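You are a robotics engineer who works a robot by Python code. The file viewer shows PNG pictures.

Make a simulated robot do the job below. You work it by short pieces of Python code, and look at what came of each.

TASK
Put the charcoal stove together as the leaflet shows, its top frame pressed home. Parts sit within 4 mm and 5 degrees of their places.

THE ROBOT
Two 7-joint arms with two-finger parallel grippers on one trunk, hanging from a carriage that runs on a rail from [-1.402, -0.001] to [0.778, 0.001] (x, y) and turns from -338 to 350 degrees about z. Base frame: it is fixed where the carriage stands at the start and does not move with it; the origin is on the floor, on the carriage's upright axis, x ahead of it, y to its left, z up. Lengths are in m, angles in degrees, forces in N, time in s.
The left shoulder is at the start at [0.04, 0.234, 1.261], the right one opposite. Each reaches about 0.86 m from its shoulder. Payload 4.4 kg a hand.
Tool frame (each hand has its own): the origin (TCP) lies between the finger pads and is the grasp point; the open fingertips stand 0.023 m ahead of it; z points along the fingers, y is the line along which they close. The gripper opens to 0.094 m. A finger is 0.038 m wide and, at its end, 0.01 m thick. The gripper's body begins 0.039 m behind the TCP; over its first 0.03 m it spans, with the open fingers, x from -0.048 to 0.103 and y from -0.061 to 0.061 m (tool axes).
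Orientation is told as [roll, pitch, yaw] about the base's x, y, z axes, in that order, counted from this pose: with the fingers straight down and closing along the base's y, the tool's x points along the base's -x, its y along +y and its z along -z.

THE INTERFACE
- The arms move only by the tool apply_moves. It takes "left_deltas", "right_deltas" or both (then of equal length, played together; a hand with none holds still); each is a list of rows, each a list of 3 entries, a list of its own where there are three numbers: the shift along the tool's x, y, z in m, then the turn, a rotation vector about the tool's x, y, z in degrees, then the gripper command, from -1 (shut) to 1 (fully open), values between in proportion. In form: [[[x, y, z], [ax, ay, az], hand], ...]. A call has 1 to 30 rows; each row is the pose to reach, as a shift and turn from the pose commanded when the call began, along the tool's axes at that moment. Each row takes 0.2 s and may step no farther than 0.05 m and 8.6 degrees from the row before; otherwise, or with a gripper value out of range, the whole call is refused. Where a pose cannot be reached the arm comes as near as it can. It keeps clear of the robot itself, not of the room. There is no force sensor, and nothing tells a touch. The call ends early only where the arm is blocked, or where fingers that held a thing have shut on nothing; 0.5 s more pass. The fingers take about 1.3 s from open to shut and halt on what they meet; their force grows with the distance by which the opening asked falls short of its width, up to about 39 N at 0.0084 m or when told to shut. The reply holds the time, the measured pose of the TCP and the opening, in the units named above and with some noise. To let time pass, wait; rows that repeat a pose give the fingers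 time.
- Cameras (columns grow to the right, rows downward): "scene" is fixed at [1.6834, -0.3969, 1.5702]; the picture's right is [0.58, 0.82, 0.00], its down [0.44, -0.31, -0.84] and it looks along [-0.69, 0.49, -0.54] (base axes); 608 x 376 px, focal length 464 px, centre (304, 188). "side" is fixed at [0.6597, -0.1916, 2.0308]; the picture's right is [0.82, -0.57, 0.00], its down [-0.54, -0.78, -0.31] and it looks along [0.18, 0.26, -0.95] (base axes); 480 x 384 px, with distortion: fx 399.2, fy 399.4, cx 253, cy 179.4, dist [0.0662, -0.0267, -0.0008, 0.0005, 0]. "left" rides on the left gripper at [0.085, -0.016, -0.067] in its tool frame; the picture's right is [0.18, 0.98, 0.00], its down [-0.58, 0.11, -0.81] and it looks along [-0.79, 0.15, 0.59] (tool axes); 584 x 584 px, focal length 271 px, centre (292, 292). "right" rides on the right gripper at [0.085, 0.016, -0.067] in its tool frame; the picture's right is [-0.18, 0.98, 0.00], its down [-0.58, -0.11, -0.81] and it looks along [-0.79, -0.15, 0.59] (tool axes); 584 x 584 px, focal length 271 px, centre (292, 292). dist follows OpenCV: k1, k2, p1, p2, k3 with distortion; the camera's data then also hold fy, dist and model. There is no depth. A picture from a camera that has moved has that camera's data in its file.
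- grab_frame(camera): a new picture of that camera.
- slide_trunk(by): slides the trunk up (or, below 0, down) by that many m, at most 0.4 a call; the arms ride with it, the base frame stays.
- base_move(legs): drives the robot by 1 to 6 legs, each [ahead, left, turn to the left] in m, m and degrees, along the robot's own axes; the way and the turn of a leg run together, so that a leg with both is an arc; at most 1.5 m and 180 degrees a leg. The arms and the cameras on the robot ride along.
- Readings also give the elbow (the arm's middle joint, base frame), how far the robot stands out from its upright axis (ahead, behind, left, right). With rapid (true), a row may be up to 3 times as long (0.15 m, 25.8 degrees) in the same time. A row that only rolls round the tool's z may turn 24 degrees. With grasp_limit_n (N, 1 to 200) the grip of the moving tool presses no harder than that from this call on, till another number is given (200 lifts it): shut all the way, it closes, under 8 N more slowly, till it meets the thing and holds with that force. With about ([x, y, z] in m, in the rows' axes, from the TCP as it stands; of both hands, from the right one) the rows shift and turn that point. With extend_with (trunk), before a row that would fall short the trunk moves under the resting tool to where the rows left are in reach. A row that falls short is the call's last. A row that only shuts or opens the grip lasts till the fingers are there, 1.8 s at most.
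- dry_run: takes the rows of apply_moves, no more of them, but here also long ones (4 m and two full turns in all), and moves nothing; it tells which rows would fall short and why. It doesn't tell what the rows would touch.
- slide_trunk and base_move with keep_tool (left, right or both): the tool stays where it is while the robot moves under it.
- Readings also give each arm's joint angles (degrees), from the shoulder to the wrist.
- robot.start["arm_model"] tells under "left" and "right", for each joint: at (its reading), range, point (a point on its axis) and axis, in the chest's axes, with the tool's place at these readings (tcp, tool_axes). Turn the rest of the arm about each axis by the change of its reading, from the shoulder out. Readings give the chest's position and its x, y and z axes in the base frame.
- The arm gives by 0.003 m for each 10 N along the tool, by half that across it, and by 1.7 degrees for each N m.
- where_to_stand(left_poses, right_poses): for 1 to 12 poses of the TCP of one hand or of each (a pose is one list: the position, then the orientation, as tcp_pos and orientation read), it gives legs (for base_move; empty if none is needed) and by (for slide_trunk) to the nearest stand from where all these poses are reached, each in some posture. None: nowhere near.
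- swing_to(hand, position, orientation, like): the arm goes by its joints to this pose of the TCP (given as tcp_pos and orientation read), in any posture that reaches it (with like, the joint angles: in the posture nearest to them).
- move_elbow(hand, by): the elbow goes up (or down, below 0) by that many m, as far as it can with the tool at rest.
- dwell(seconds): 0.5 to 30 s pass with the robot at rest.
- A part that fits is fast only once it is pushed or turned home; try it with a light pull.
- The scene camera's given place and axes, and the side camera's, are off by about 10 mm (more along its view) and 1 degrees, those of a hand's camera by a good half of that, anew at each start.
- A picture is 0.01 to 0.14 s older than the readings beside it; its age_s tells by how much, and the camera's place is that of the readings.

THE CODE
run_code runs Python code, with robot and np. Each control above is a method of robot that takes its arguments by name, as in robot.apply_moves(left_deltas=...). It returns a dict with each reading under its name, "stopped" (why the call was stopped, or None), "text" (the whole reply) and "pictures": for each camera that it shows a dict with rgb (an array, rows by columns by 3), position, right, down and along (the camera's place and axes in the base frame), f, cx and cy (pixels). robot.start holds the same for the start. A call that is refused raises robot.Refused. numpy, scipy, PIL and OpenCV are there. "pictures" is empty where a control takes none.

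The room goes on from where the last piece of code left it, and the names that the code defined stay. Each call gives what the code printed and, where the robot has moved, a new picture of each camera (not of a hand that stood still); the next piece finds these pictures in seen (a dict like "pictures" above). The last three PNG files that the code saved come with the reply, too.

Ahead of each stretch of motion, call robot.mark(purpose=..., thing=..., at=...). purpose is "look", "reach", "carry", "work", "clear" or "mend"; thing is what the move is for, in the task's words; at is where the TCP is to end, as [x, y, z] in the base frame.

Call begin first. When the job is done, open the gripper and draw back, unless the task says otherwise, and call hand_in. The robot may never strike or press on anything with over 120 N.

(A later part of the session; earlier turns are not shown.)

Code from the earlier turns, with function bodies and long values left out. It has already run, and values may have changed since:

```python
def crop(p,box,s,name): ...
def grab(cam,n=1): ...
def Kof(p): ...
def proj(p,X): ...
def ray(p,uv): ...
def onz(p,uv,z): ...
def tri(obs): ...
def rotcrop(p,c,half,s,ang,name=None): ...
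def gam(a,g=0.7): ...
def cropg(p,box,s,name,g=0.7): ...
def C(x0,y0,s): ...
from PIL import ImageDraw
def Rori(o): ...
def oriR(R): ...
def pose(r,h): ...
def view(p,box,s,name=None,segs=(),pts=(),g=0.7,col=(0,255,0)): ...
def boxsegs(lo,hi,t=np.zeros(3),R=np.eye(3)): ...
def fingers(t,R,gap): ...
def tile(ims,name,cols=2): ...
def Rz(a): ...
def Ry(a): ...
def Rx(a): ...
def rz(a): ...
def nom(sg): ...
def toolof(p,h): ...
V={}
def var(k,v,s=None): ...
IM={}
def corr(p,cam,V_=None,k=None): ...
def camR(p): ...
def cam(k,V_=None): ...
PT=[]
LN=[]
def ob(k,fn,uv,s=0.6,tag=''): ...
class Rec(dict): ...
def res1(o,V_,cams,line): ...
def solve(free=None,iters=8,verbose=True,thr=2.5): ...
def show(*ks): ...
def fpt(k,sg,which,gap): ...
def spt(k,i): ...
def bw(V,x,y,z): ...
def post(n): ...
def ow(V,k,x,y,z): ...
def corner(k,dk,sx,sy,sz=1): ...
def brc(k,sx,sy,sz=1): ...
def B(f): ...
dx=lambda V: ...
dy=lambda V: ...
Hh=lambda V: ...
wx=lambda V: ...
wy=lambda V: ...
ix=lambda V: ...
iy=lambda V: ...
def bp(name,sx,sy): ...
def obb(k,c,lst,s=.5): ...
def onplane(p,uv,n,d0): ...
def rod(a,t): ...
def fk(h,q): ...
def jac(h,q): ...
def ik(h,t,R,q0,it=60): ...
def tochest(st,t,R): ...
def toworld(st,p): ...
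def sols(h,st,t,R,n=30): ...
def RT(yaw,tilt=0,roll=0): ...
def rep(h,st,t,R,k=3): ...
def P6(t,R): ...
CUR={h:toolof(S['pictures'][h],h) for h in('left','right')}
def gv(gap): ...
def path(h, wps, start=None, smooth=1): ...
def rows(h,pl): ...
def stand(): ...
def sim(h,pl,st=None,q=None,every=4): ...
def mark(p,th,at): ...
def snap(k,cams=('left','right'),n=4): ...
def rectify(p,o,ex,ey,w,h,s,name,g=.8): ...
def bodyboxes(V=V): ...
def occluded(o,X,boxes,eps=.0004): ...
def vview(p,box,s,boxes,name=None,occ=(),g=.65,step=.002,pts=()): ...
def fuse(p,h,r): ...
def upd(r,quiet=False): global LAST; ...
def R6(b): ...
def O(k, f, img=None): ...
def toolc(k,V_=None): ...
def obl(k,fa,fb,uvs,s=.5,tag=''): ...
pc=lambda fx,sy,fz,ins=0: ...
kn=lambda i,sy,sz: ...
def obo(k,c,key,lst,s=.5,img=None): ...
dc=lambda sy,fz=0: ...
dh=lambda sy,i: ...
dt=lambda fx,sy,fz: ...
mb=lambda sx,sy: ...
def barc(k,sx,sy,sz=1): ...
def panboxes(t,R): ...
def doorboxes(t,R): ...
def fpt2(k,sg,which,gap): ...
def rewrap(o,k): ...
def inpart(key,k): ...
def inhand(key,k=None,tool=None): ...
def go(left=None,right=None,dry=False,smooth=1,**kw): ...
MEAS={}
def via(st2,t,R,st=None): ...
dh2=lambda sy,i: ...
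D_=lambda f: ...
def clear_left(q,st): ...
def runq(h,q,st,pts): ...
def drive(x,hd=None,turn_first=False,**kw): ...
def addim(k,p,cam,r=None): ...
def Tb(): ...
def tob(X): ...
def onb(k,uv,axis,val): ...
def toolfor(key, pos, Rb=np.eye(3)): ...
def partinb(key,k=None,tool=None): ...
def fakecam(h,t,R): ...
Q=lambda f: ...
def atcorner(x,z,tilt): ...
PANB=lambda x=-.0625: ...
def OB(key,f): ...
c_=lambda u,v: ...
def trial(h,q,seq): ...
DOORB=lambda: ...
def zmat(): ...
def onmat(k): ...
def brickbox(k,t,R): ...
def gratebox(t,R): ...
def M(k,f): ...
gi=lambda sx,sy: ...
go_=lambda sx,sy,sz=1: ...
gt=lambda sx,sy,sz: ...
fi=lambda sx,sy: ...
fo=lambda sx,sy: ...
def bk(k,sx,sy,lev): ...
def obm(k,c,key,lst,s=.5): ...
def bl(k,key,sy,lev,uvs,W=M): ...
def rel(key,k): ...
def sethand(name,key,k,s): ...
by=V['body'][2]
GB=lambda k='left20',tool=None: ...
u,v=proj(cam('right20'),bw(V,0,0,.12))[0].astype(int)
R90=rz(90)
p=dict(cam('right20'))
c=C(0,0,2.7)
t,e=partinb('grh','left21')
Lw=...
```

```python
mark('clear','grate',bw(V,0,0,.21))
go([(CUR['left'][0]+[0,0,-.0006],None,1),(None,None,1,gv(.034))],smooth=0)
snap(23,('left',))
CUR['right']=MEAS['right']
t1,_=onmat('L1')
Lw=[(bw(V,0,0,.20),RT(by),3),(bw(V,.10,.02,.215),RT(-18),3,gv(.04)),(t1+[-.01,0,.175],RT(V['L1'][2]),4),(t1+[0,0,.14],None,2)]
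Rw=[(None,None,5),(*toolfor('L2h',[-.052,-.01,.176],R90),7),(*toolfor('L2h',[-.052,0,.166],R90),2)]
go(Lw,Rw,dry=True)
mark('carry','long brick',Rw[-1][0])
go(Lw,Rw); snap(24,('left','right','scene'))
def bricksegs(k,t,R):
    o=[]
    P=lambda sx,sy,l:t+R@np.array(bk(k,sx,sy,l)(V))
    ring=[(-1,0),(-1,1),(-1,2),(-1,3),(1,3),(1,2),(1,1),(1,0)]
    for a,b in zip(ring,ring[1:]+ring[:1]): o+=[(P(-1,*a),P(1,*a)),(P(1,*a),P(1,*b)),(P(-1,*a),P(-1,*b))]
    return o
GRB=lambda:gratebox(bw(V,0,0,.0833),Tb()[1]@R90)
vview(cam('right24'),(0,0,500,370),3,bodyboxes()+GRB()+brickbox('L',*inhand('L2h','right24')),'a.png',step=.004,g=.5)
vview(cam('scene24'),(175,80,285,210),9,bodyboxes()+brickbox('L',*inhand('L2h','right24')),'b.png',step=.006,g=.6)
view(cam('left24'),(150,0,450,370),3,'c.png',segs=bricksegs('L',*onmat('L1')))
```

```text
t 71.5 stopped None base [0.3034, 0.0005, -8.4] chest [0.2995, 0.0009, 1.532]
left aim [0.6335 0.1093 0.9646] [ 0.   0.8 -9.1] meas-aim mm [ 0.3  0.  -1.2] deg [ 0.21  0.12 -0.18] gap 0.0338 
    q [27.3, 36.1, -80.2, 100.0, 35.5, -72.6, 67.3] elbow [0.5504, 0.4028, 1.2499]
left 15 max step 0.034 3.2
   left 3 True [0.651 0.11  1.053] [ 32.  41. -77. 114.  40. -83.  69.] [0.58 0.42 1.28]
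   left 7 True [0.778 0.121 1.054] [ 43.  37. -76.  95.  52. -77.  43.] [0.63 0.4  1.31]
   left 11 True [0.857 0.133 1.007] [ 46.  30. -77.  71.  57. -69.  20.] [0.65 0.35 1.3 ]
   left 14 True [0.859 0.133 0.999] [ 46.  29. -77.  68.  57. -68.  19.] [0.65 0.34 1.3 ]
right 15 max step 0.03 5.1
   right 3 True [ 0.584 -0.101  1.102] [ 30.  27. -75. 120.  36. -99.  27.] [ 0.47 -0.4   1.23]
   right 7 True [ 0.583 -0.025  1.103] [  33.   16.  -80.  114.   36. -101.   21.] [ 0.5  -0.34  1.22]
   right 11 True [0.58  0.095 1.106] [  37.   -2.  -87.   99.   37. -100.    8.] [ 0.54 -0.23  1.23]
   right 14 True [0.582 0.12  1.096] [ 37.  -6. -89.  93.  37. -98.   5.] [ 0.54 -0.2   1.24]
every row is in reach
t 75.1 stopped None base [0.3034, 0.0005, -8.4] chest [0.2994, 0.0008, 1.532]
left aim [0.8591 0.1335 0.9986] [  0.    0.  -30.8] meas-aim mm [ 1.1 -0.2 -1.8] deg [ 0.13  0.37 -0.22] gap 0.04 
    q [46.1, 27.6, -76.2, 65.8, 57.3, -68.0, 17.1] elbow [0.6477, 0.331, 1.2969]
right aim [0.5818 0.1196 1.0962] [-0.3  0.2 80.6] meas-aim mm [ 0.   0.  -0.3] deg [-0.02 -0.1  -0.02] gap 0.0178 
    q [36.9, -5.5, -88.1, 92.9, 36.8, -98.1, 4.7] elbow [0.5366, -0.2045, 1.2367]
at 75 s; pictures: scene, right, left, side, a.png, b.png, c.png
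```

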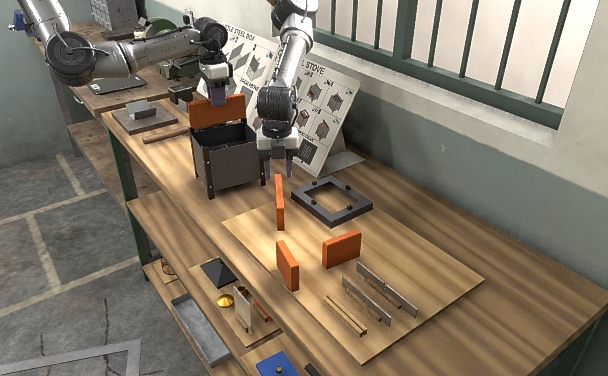

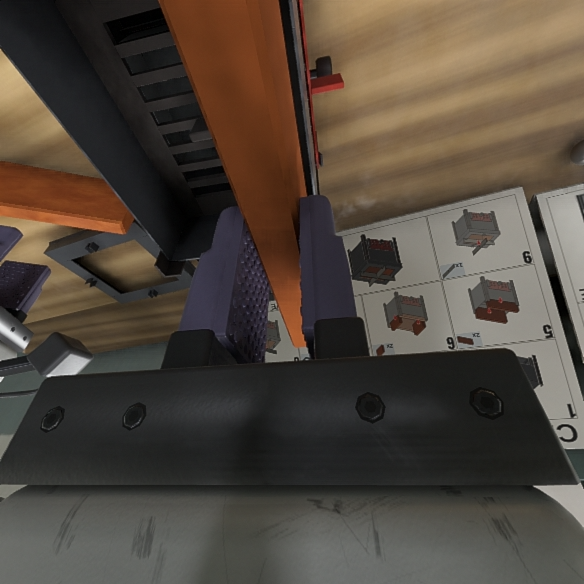

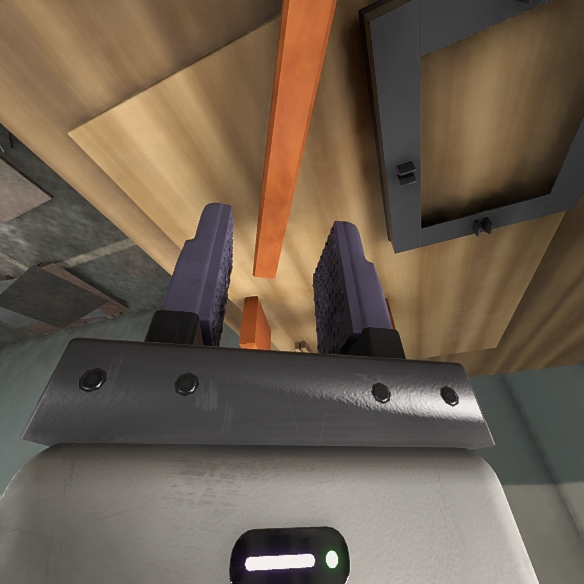

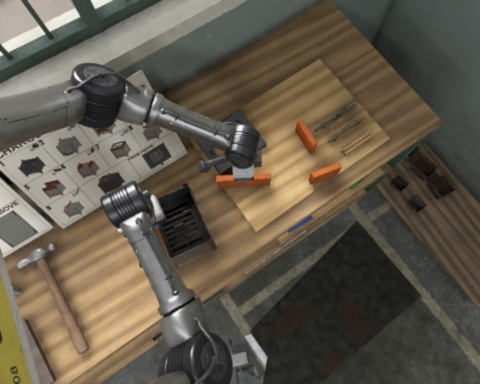

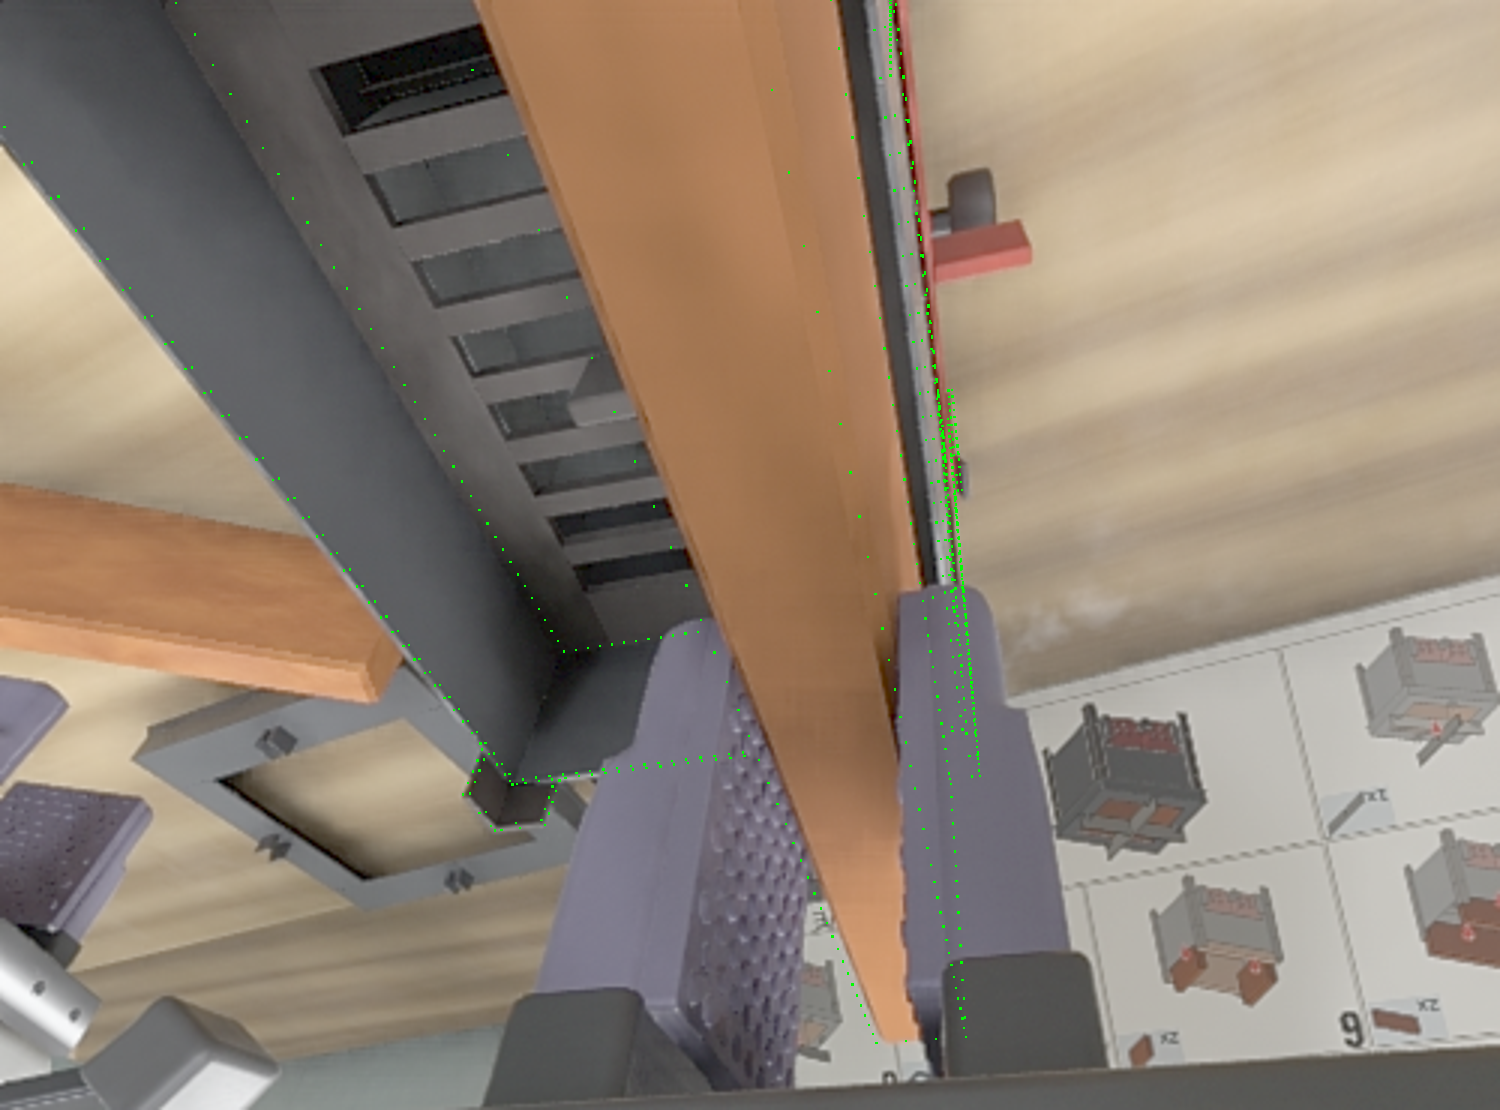

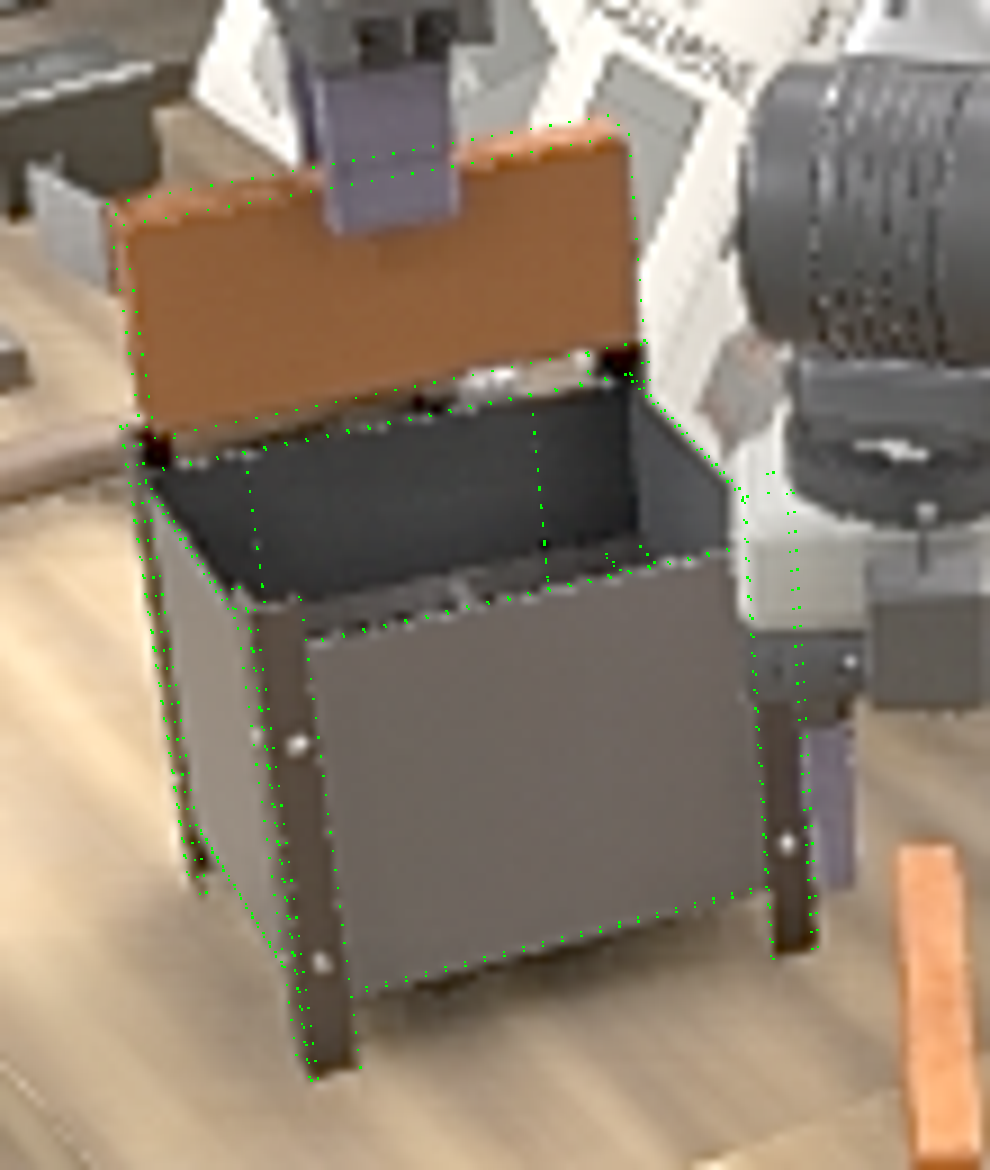

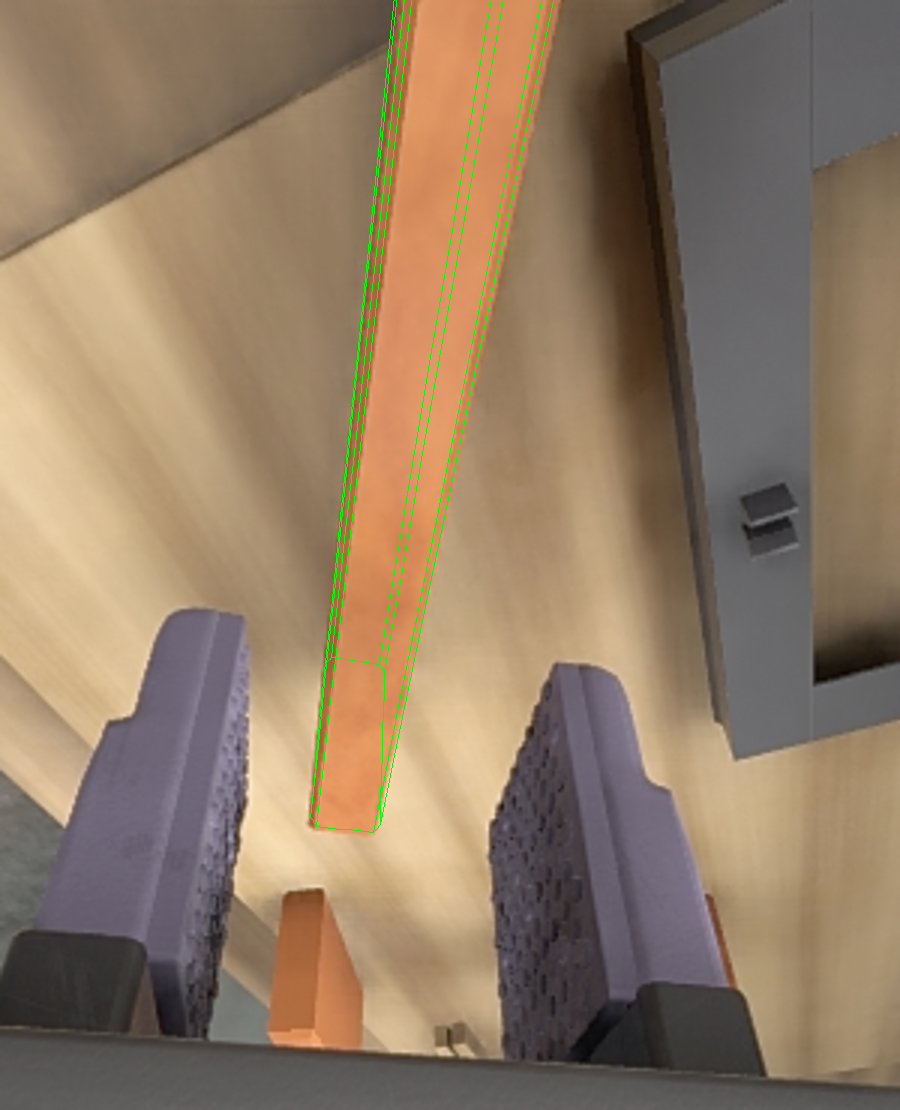

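```python
c=C(0,0,3); k='right24'
obb(k,c,[('pt',1,1,(496,832)),('ptx',1,1,(545,825)),('pty',1,1,(463,797)),('it',1,1,(513,784))],.6)
wo=lambda sx,sy:B(lambda V:(sx*wx(V),sy*wy(V),V['wall'][1]))
obl(k,wo(1,-1),wo(1,1),[c(0,146),c(325,556)],.6); obl(k,bp('it',-1,-1),bp('it',-1,1),[c(863,0),c(937,582)],.6)
var('grb',[0,0,.0833,0,0,90],np.array([.001,.001,.001,.01,.01,.5]))
def obB(k,c,key,lst,s=.6):
    for i,(f,uv) in enumerate(lst): ob(k,OB(key,f),c(*uv),s,f'{key}#{i}')
obB(k,c,'grb',[(gi(-1,-1),(310,69)),(gi(1,-1),(585,593))])
obm(k,c,'L1',[(bk('L',-1,-1,2),(367,673)),(bk('L',-1,-1,3),(363,684)),(bk('L',-1,1,3),(376,703))],.7)
obm(k,c,'fr',[(fo(1,-1),(133,759)),(fi(1,-1),(216,780)),(fi(1,1),(363,881)),(fi(-1,-1),(405,719)),(fo(1,1),(362,909))],.7)
def HW(k): return lambda key,f:O(key,f,k)
for sy,lev,pts in [(-1,2,[(472,0),(735,660)]),(-1,3,[(484,0)]),(1,3,[(738,0)]),(1,2,[(775,0)]),(1,1,[(835,0),(924,590)])]: bl(k,'L2h',sy,lev,[c(*p) for p in pts],HW(k))
obo(k,c,'L2h',[(bk('L',1,-1,3),(884,1042))],.5,k)
obo('scene24',C(175,80,9),'L2h',[(bk('L',1,-1,2),(628,140)),(bk('L',1,-1,1),(642,338)),(bk('L',-1,-1,2),(127,233)),(bk('L',-1,-1,1),(148,428))],.5,k)
c=C(150,0,3); k='left24'
obm(k,c,'L1',[(bk('L',1,-1,3),(314,828)),(bk('L',1,1,3),(374,834))]); bl(k,'L1',1,2,[c(564,0)]); bl(k,'L1',-1,2,[c(395,0)])
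obm(k,c,'fr',[(fo(-1,-1),(659,63)),(fi(-1,-1),(813,169)),(fi(1,-1),(813,685)),(fo(1,-1),(736,760))],.6)
solve(thr=3.3); show('L2h','brd','grb','L1','fr','frd','fri','i_right24','i_left24')
print(partinb('L2h','right24'))
for sx in(-1,1): print(tob(O('L2h',bk('L',sx,1,1),'right24')(V)))
```

```text
rms 0.81 1258
  big left10 ob-1,-1 [ 1.7 -0.5]
  big right11 gto-1,-1 [ 1.4 -0.7]
  big right17 L1#3 [ 1.2 -1.7]
  big right20 grh#5 [-2.  -0.2]
  big right24 L1#0 [-0.1 -3.6]
  big right24 L1#1 [ 0.7 -4.1]
  big left24 L1l [-1.7]
L2h [-0.0016  0.0001 -0.0795  0.1972  0.0542  0.1581] +- [0.0005 0.0002 0.0004 0.1429 0.2655 0.1324]
brd [0.0785 0.0444 0.0092 0.0686] +- [0.0002 0.0004 0.0001 0.0003]
grb [ 0.0008 -0.0005  0.0838 -0.     -0.0001 89.6816] +- [0.0005 0.0004 0.0008 0.01   0.01   0.2881]
L1 [  0.8594   0.1337 -30.9646] +- [0.0004 0.0003 0.1184]
fr [0.9042 0.2677 0.6607] +- [0.0004 0.0004 0.0935]
frd [0.0852 0.0698 0.0204] +- [0.0002 0.0002 0.0002]
fri [0.0619 0.0464] +- [0.0002 0.0002]
i_right24 [ 0.0006 -0.0007 -0.0007 -0.0044  0.0441  0.0518] +- [0.0004 0.0004 0.0005 0.0782 0.0699 0.0811]
i_left24 [ 0.0003 -0.0005 -0.0005  0.0102  0.0422 -0.0513] +- [0.0004 0.0005 0.0006 0.0926 0.0853 0.0869]
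(array([-0.0533, -0.0006,  0.1655]), array([-0.1457,  0.2108, 89.759 ]))
[-0.0628 -0.079   0.1687]
[-0.0621  0.078   0.1682]
at 75 s; pictures: none, as the robot has not moved
```

```python
PT[:]=[o for o in PT if not(o[0]=='right24' and o[4] in('L1#0','L1#1'))]
solve(verbose=False,iters=4); show('L2h','brd','L1'); print(partinb('L2h','right24'))
CUR['left']=toolc('left24'); CUR['right']=toolc('right24')
t1,_=onmat('L1'); gL=t1+[0,0,V['brd'][3]-.0115+.0228]; RL=RT(V['L1'][2])
Lw=[(gL+[0,0,.02],RL,3,gv(.03)),(gL,RL,3)]
Rw=[(*toolfor('L2h',[-.0525,0,.150],R90),3),(*toolfor('L2h',[-.0525,0,.137],R90),3)]
mark('carry','long brick',toolfor('L2h',[-.0552,0,.089],R90)[0])
go(Lw,Rw); snap(25,('left','right','scene'))
im=vview(cam('right25'),(0,0,400,370),3,bodyboxes()+GRB(),step=.004,g=.5,occ=brickbox('L',*inhand('L2h','right25')))
def addsegs(im,p,box,s,segs,col=(0,255,255),step=.004):
    d=ImageDraw.Draw(im)
    X=np.vstack([np.linspace(a,b,max(2,int(np.linalg.norm(a-b)/step))) for a,b in segs]); X=X[((X-p['position'])@p['along'])>.01]
    for u,v in (proj(p,X)-box[:2])*s: d.rectangle([u-.7,v-.7,u+.7,v+.7],fill=col)
    return im
def topsegs(k,t,R):
    P=lambda sx,sy,l:t+R@np.array(bk(k,sx,sy,l)(V)); return [(P(-1,sy,l),P(1,sy,l)) for sy in(-1,1) for l in(2,3)]+[(P(sx,-1,3),P(sx,1,3)) for sx in(-1,1)]
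addsegs(im,cam('right25'),(0,0),3,topsegs('L',*inhand('L2h','right25'))).save('a.png')
addsegs(view(cam('left25'),(150,0,584,370),3),cam('left25'),(150,0),3,topsegs('L',*onmat('L1'))).save('b.png')
```

```text
L2h [-0.0016  0.0001 -0.0795  0.2023  0.0219  0.1712] +- [0.0005 0.0002 0.0004 0.1429 0.2663 0.1323]
brd [0.0786 0.0444 0.0092 0.0685] +- [0.0002 0.0004 0.0001 0.0003]
L1 [  0.8593   0.1336 -30.8931] +- [0.0004 0.0003 0.1189]
(array([-0.0532, -0.0005,  0.1656]), array([-0.1508,  0.171 , 89.7633]))
t 76.9 stopped None base [0.3034, 0.0005, -8.4] chest [0.2994, 0.0008, 1.5315]
left aim [0.8593 0.1336 0.9383] [  0.    0.  -30.9] meas-aim mm [-0.7 -0.8 -0.1] deg [-0.28  0.01 -0.09] gap 0.0298 
    q [44.0, 21.6, -77.7, 51.8, 58.3, -59.9, 11.3] elbow [0.638, 0.2996, 1.2765]
right aim [0.5818 0.1192 1.0672] [-0.2 -0.  80.8] meas-aim mm [ 1.4 -1.  -0.1] deg [-0.22 -0.11 -0.25] gap 0.0178 
    q [35.7, -5.4, -89.3, 88.9, 35.4, -94.2, 3.2] elbow [0.5283, -0.1982, 1.2302]
at 77 s; pictures: scene, right, left, side, a.png, b.png
```

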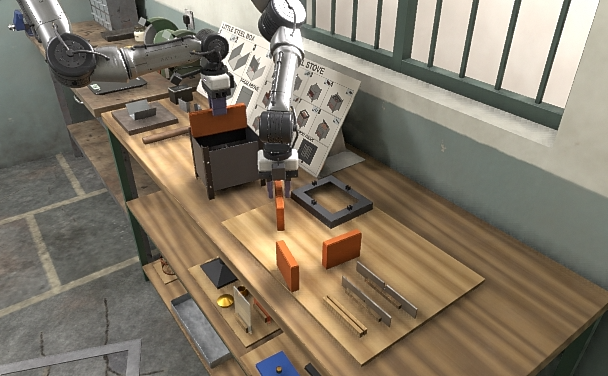

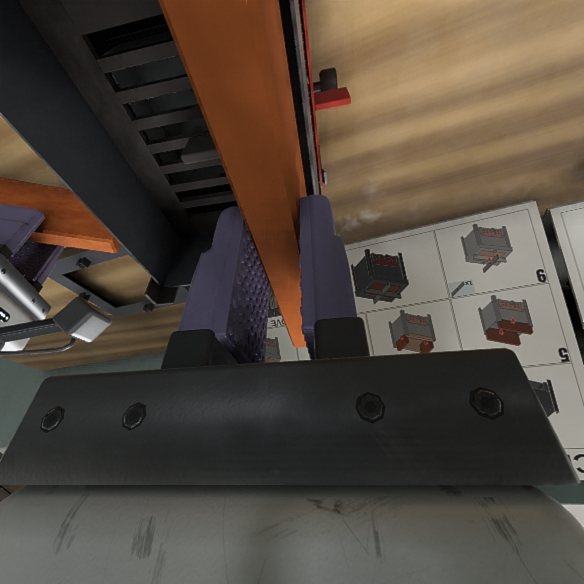

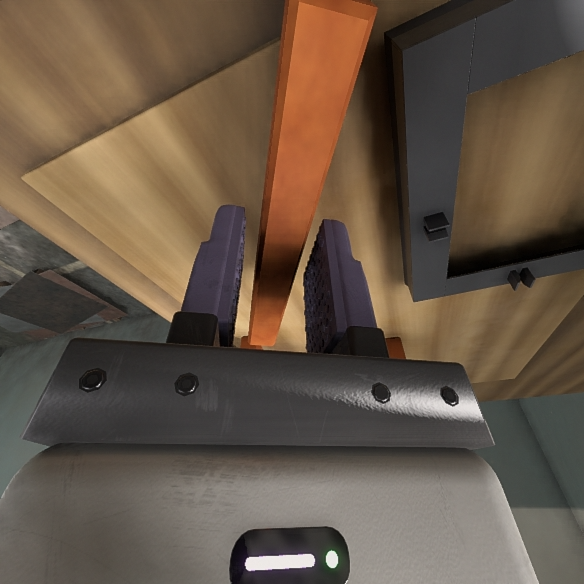

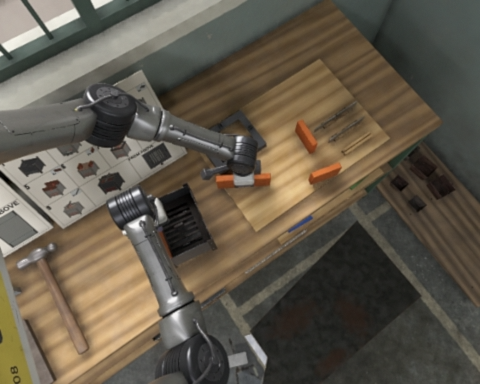

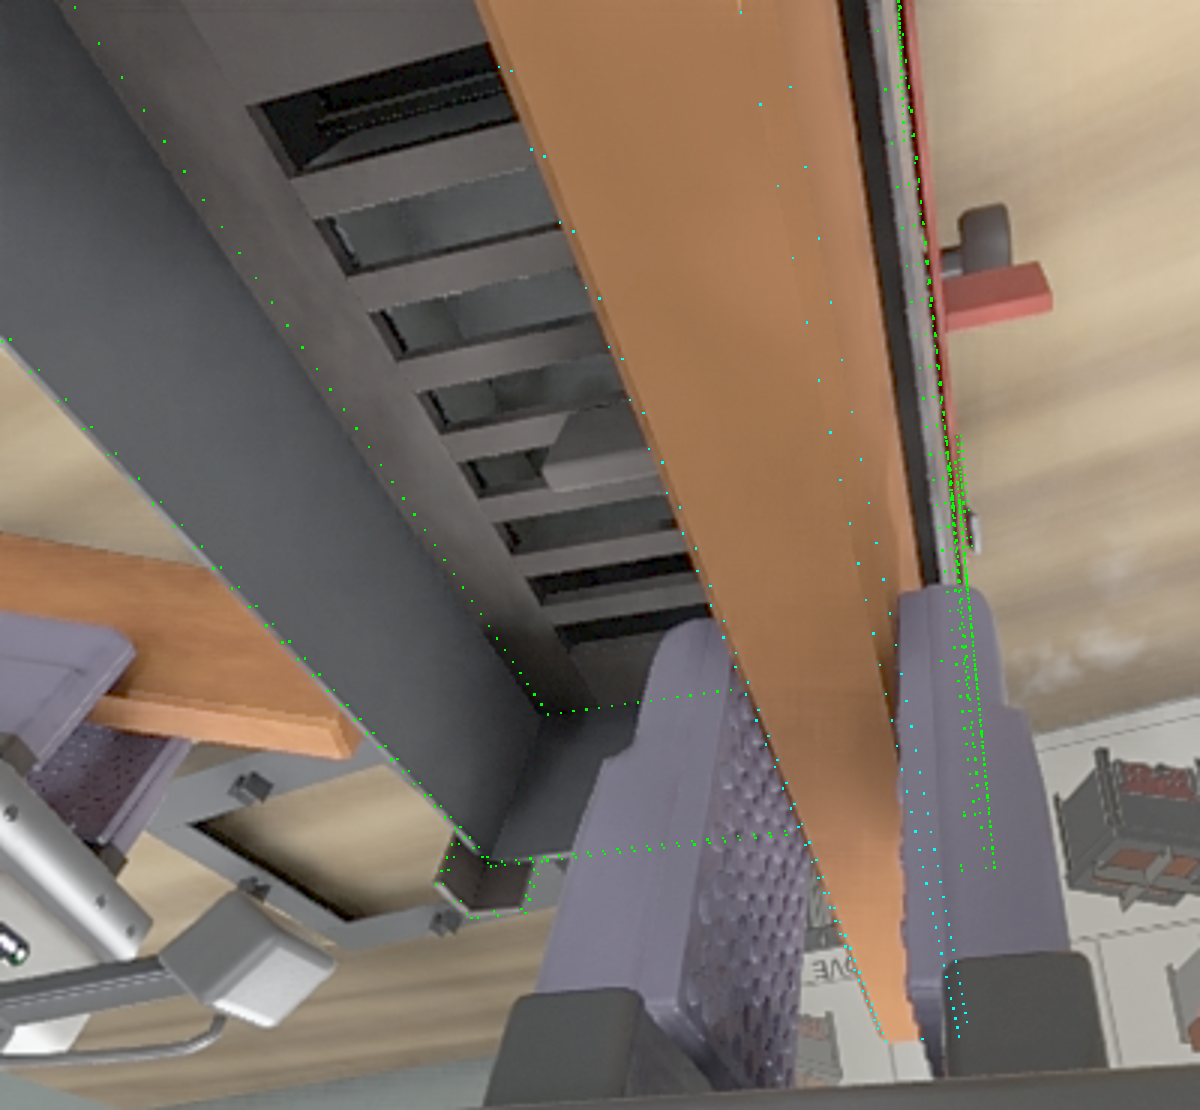

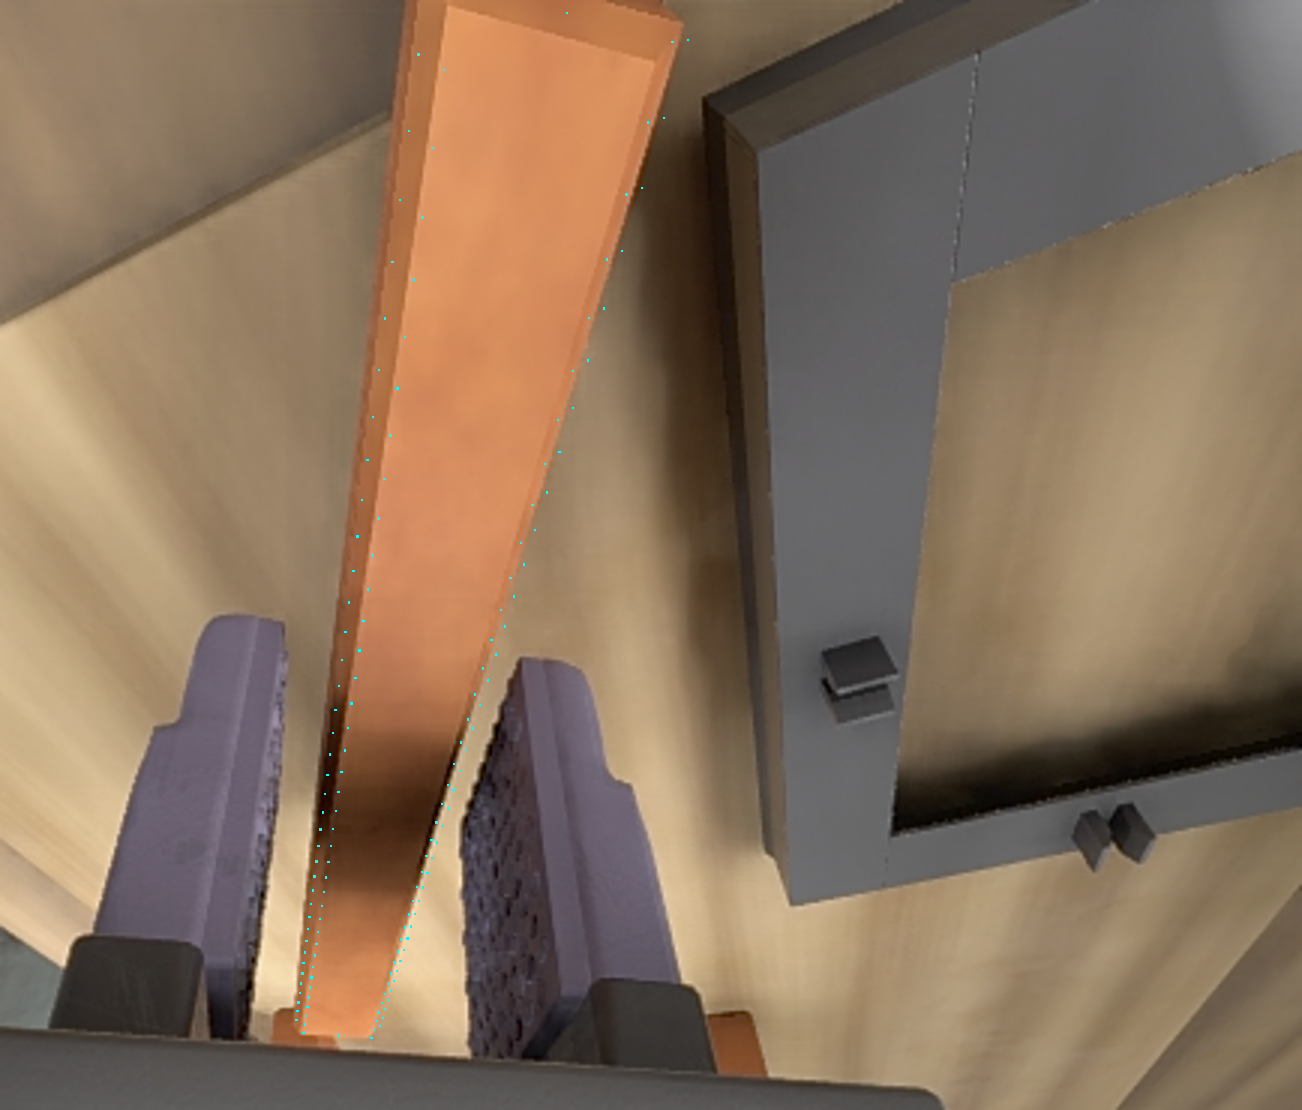

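```python
import gc,types
oldcode=bk('L',1,1,1).__code__
def bk(k,sx,sy,lev):
    def f(V):
        b=V['brd'];cw,ch=V['cham']; e=cw*(lev in(0,3))
        return (sx*(b[0 if k[0]=='L' else 1]-e),sy*(b[2]-e),[0,ch,b[3]-ch,b[3]][lev])
    return f
nc=bk('L',1,1,1).__code__
def patch(f,seen_):
    if not isinstance(f,types.FunctionType) or id(f) in seen_: return
    seen_.add(id(f))
    if f.__code__ is oldcode: f.__code__=nc
    for x in f.__closure__ or (): patch(x.cell_contents,seen_)
for o in PT+LN: patch(o[1],set())
c=C(150,0,3); k='left25'
obm(k,c,'L1',[(bk('L',1,-1,3),(301,1035)),(bk('L',1,1,3),(370,1039)),(bk('L',-1,1,3),(655,63)),(bk('L',-1,1,2),(684,22)),(bk('L',-1,-1,3),(447,5))])
bl(k,'L1',-1,2,[c(416,0)])
obm(k,c,'fr',[(fo(-1,-1),(756,152)),(fi(-1,-1),(951,283)),(fi(1,-1),(890,837)),(fo(1,-1),(792,907))],.6)
c=C(0,0,3); k='right25'
obb(k,c,[('pt',1,1,(466,919)),('ptx',1,1,(525,912)),('pty',1,1,(432,880)),('it',1,1,(490,860))],.6)
obl(k,wo(1,-1),wo(1,1),[c(0,347),c(330,700)],.6); obl(k,bp('it',-1,-1),bp('it',-1,1),[c(867,0),c(941,582)],.6)
obB(k,c,'grb',[(gi(-1,-1),(246,106)),(gi(1,-1),(567,648))])
solve(thr=3.3); show('L2h','brd','cham','grb','L1','i_right25','i_left25')
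print(partinb('L2h','right25'),rel('L1','left25'))
for sx in(-1,1): print(tob(O('L2h',bk('L',sx,1,1),'right25')(V)))
```

```text
rms 0.77 1289
  big left10 ob-1,-1 [ 1.7 -0.5]
  big right11 gto-1,-1 [ 1.4 -0.7]
  big right20 grh#5 [-2.  -0.2]
  big left24 L1l [2.]
L2h [-0.0015  0.0002 -0.0793  0.1685 -0.0123  0.1853] +- [0.0005 0.0002 0.0004 0.1414 0.2569 0.1299]
brd [0.0792 0.0449 0.0092 0.0688] +- [0.0002 0.0004 0.     0.0003]
cham [0.0018 0.0031] +- [0.     0.0002]
grb [ 0.0013 -0.0005  0.0833  0.      0.0001 89.732 ] +- [0.0004 0.0004 0.0007 0.01   0.01   0.2267]
L1 [  0.8595   0.1334 -30.9579] +- [0.0003 0.0003 0.0898]
i_right25 [ 0.0007  0.0002  0.     -0.0465  0.0273  0.0363] +- [0.0004 0.0005 0.0005 0.0881 0.0871 0.0885]
i_left25 [ 0.0004  0.0003  0.0005  0.0515 -0.0113  0.1319] +- [0.0004 0.0004 0.0004 0.0879 0.0772 0.0824]
(array([-0.0517, -0.0006,  0.1373]), array([-0.1435,  0.1149, 89.7648])) (array([-0.0001, -0.0005,  0.0795]), array([-0.1516, -0.0664, -0.1153]))
[-0.0612 -0.0797  0.1405]
[-0.0606  0.0787  0.1402]
at 77 s; pictures: none, as the robot has not moved
```

```python
CUR['left']=toolc('left25'); CUR['right']=toolc('right25')
t1,_=onmat('L1'); gL=t1+[0,0,.0806]; RL=RT(V['L1'][2])
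Lw=[(gL,RL,2),(None,None,6,-1)]
Rw=[(*toolfor('L2h',[-.053,-.0002,.102],R90),4),(*toolfor('L2h',[-.0552,-.0002,.093],R90),2),(*toolfor('L2h',[-.0553,-.0002,.0890],R90),2)]
go(Lw,Rw); snap(26,('left','right'))
var('L1h',[0,0,-.0806,0,0,0],np.array([.0007,.0005,.0007,.3,1,.5]))
im=vview(cam('right26'),(0,0,440,370),3,bodyboxes()+GRB(),step=.004,g=.5,occ=brickbox('L',*inhand('L2h','right26')))
addsegs(im,cam('right26'),(0,0),3,topsegs('L',*inhand('L2h','right26'))).save('a.png')
```

```text
t 78.7 stopped None base [0.3034, 0.0005, -8.4] chest [0.2994, 0.0008, 1.5316]
left aim [0.8595 0.1334 0.9392] [  0.   0. -31.] meas-aim mm [-0.1 -0.1 -0.5] deg [-0.1   0.03  0.45] gap 0.0178 
    q [44.0, 21.7, -77.6, 51.9, 58.3, -60.0, 11.8] elbow [0.6389, 0.3001, 1.2785]
right aim [0.5792 0.1194 1.0191] [-0.2  0.  80.8] meas-aim mm [0.2 0.1 1.2] deg [-0.13  0.27  0.23] gap 0.0178 
    q [33.2, -6.0, -91.2, 81.6, 33.5, -87.6, 0.5] elbow [0.514, -0.1962, 1.2219]
at 79 s; pictures: scene, right, left, side, a.png
```

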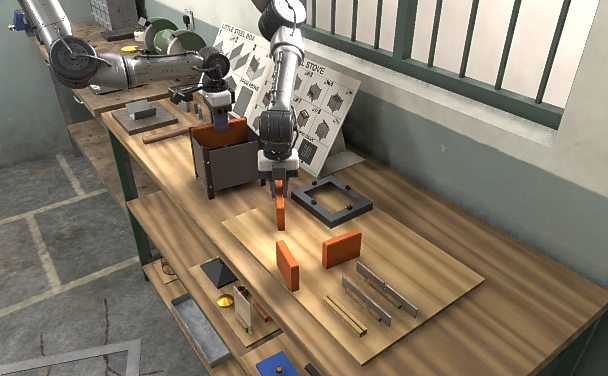

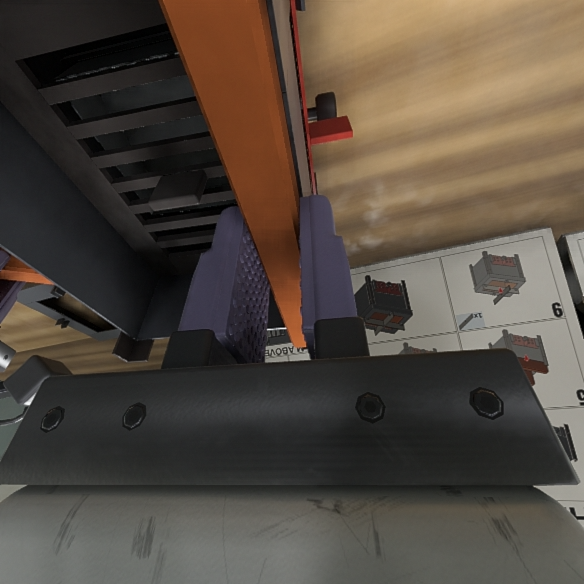

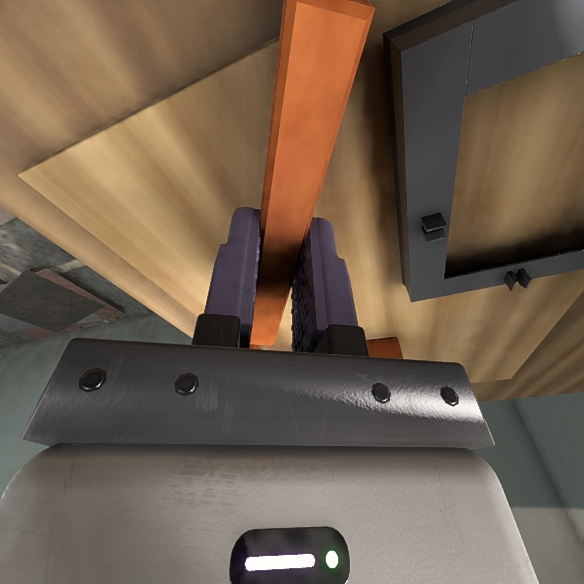

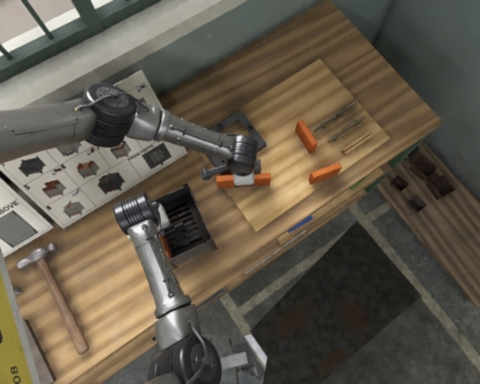

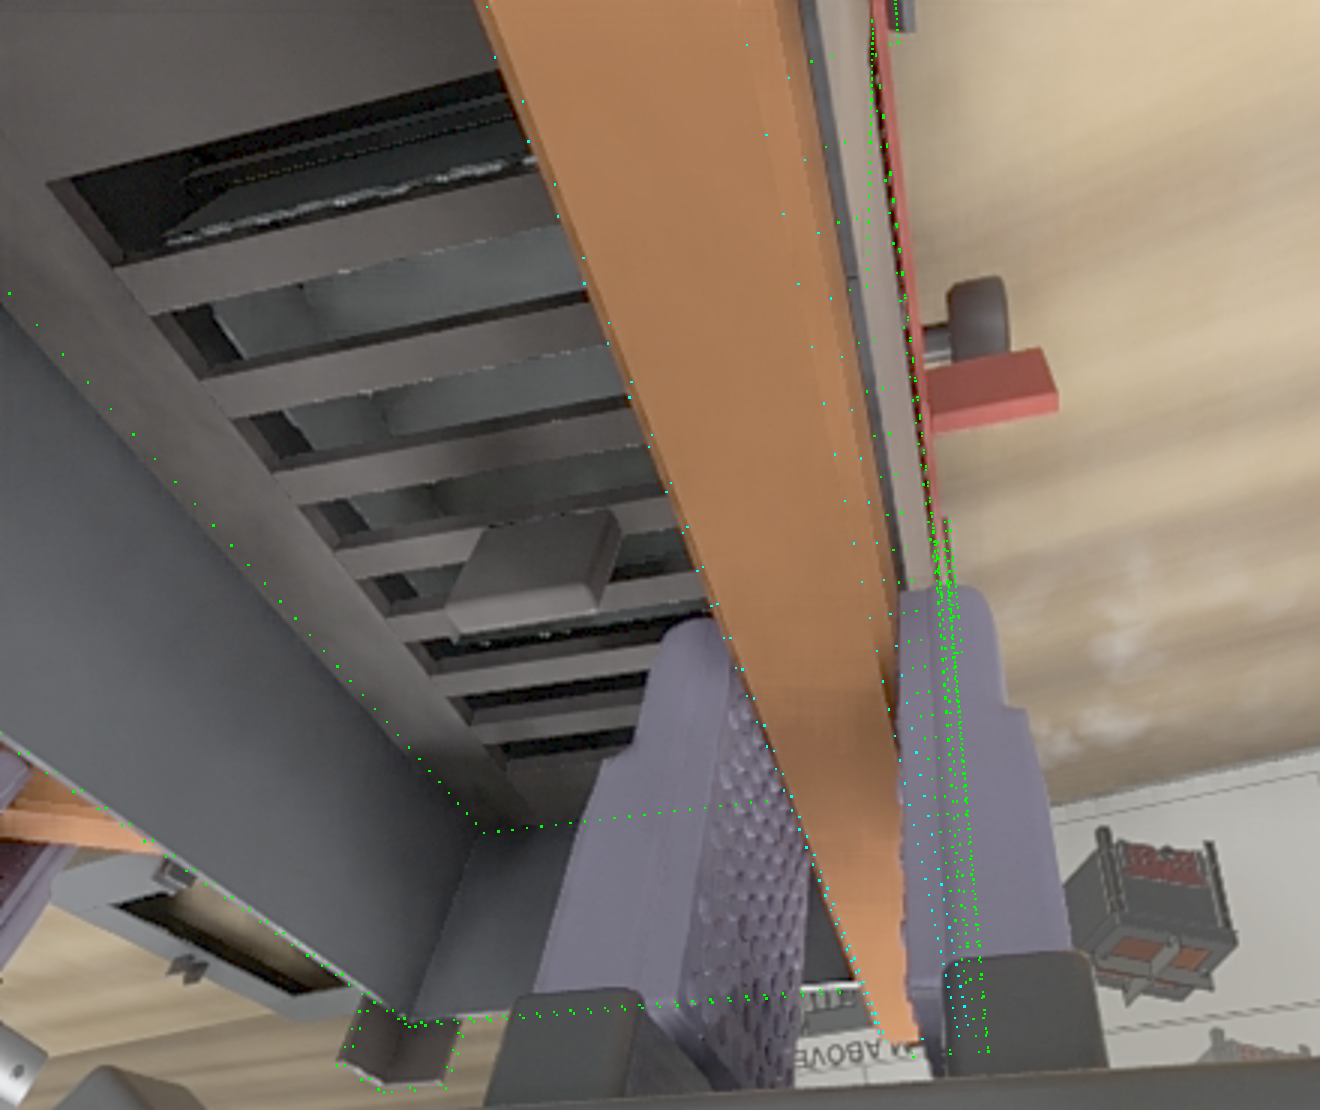

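```python
mark('clear','long brick',[.68,-.11,1.09])
go(right=[(None,None,1,gv(.036))],smooth=0)
snap(27,('right',))
Rm90=rz(-90); l0=CUR['left'][0]; r0=CUR['right'][0]
Rw=[(r0+[0,0,.035],None,2),([.61,0,1.085],RT(72),4),([.68,-.11,1.09],RT(60),4)]
Lw=[(l0+[0,0,.012],None,2),(l0+[-.035,0,.15],RT(-60),6),(*toolfor('L1h',[.065,0,.176],Rm90),6),(*toolfor('L1h',[.052,0,.166],Rm90),2)]
mark('carry','long brick',toolfor('L1h',[.0553,0,.089],Rm90)[0])
go(Lw,Rw); snap(28,('left','right','scene'))
FB=lambda:brickbox('L',bw(V,-.0554,0,.0882),Tb()[1]@R90)
im=vview(cam('left28'),(60,0,460,370),3,bodyboxes()+FB(),step=.004,g=.5,occ=brickbox('L',*inhand('L1h','left28')))
addsegs(im,cam('left28'),(60,0),3,topsegs('L',*inhand('L1h','left28'))).save('a.png')
vview(cam('right28'),(290,80,584,370),4,bodyboxes()+FB()+brickbox('L',*inhand('L1h','left28')),'b.png',step=.005,g=.5)
vview(cam('scene28'),(175,90,285,210),9,bodyboxes()+FB()+brickbox('L',*inhand('L1h','left28')),'c.png',step=.006,g=.6)
```

```text
t 79.6 stopped None base [0.3034, 0.0005, -8.4] chest [0.2995, 0.0008, 1.5315]
right aim [0.5792 0.1194 1.0191] [-0.2  0.  80.8] meas-aim mm [-0.4  0.5  0.5] deg [ 0.34 -0.08  0.23] gap 0.0357 
    q [33.1, -5.8, -91.3, 81.9, 33.1, -87.1, 0.6] elbow [0.5145, -0.1985, 1.2202]
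t 83.5 stopped None base [0.3034, 0.0005, -8.4] chest [0.2994, 0.0008, 1.5321]
left aim [0.685  0.1011 1.0974] [  0.   0. -99.] meas-aim mm [-0.7 -1.2 -0.8] deg [-0.27 -0.06  0.52] gap 0.0178 
    q [51.1, 41.3, -91.2, 114.4, 51.6, -78.4, -12.9] elbow [0.6351, 0.4127, 1.3399]
right aim [ 0.68 -0.11  1.09] [ 0.  0. 60.] meas-aim mm [ 1.8  1.5 -1.3] deg [ 0.24 -0.03  0.5 ] gap 0.0357 
    q [39.6, 23.6, -74.9, 102.6, 44.2, -91.3, 3.3] elbow [0.5185, -0.3927, 1.2641]
at 83 s; pictures: scene, right, left, side, a.png, b.png, c.png
```

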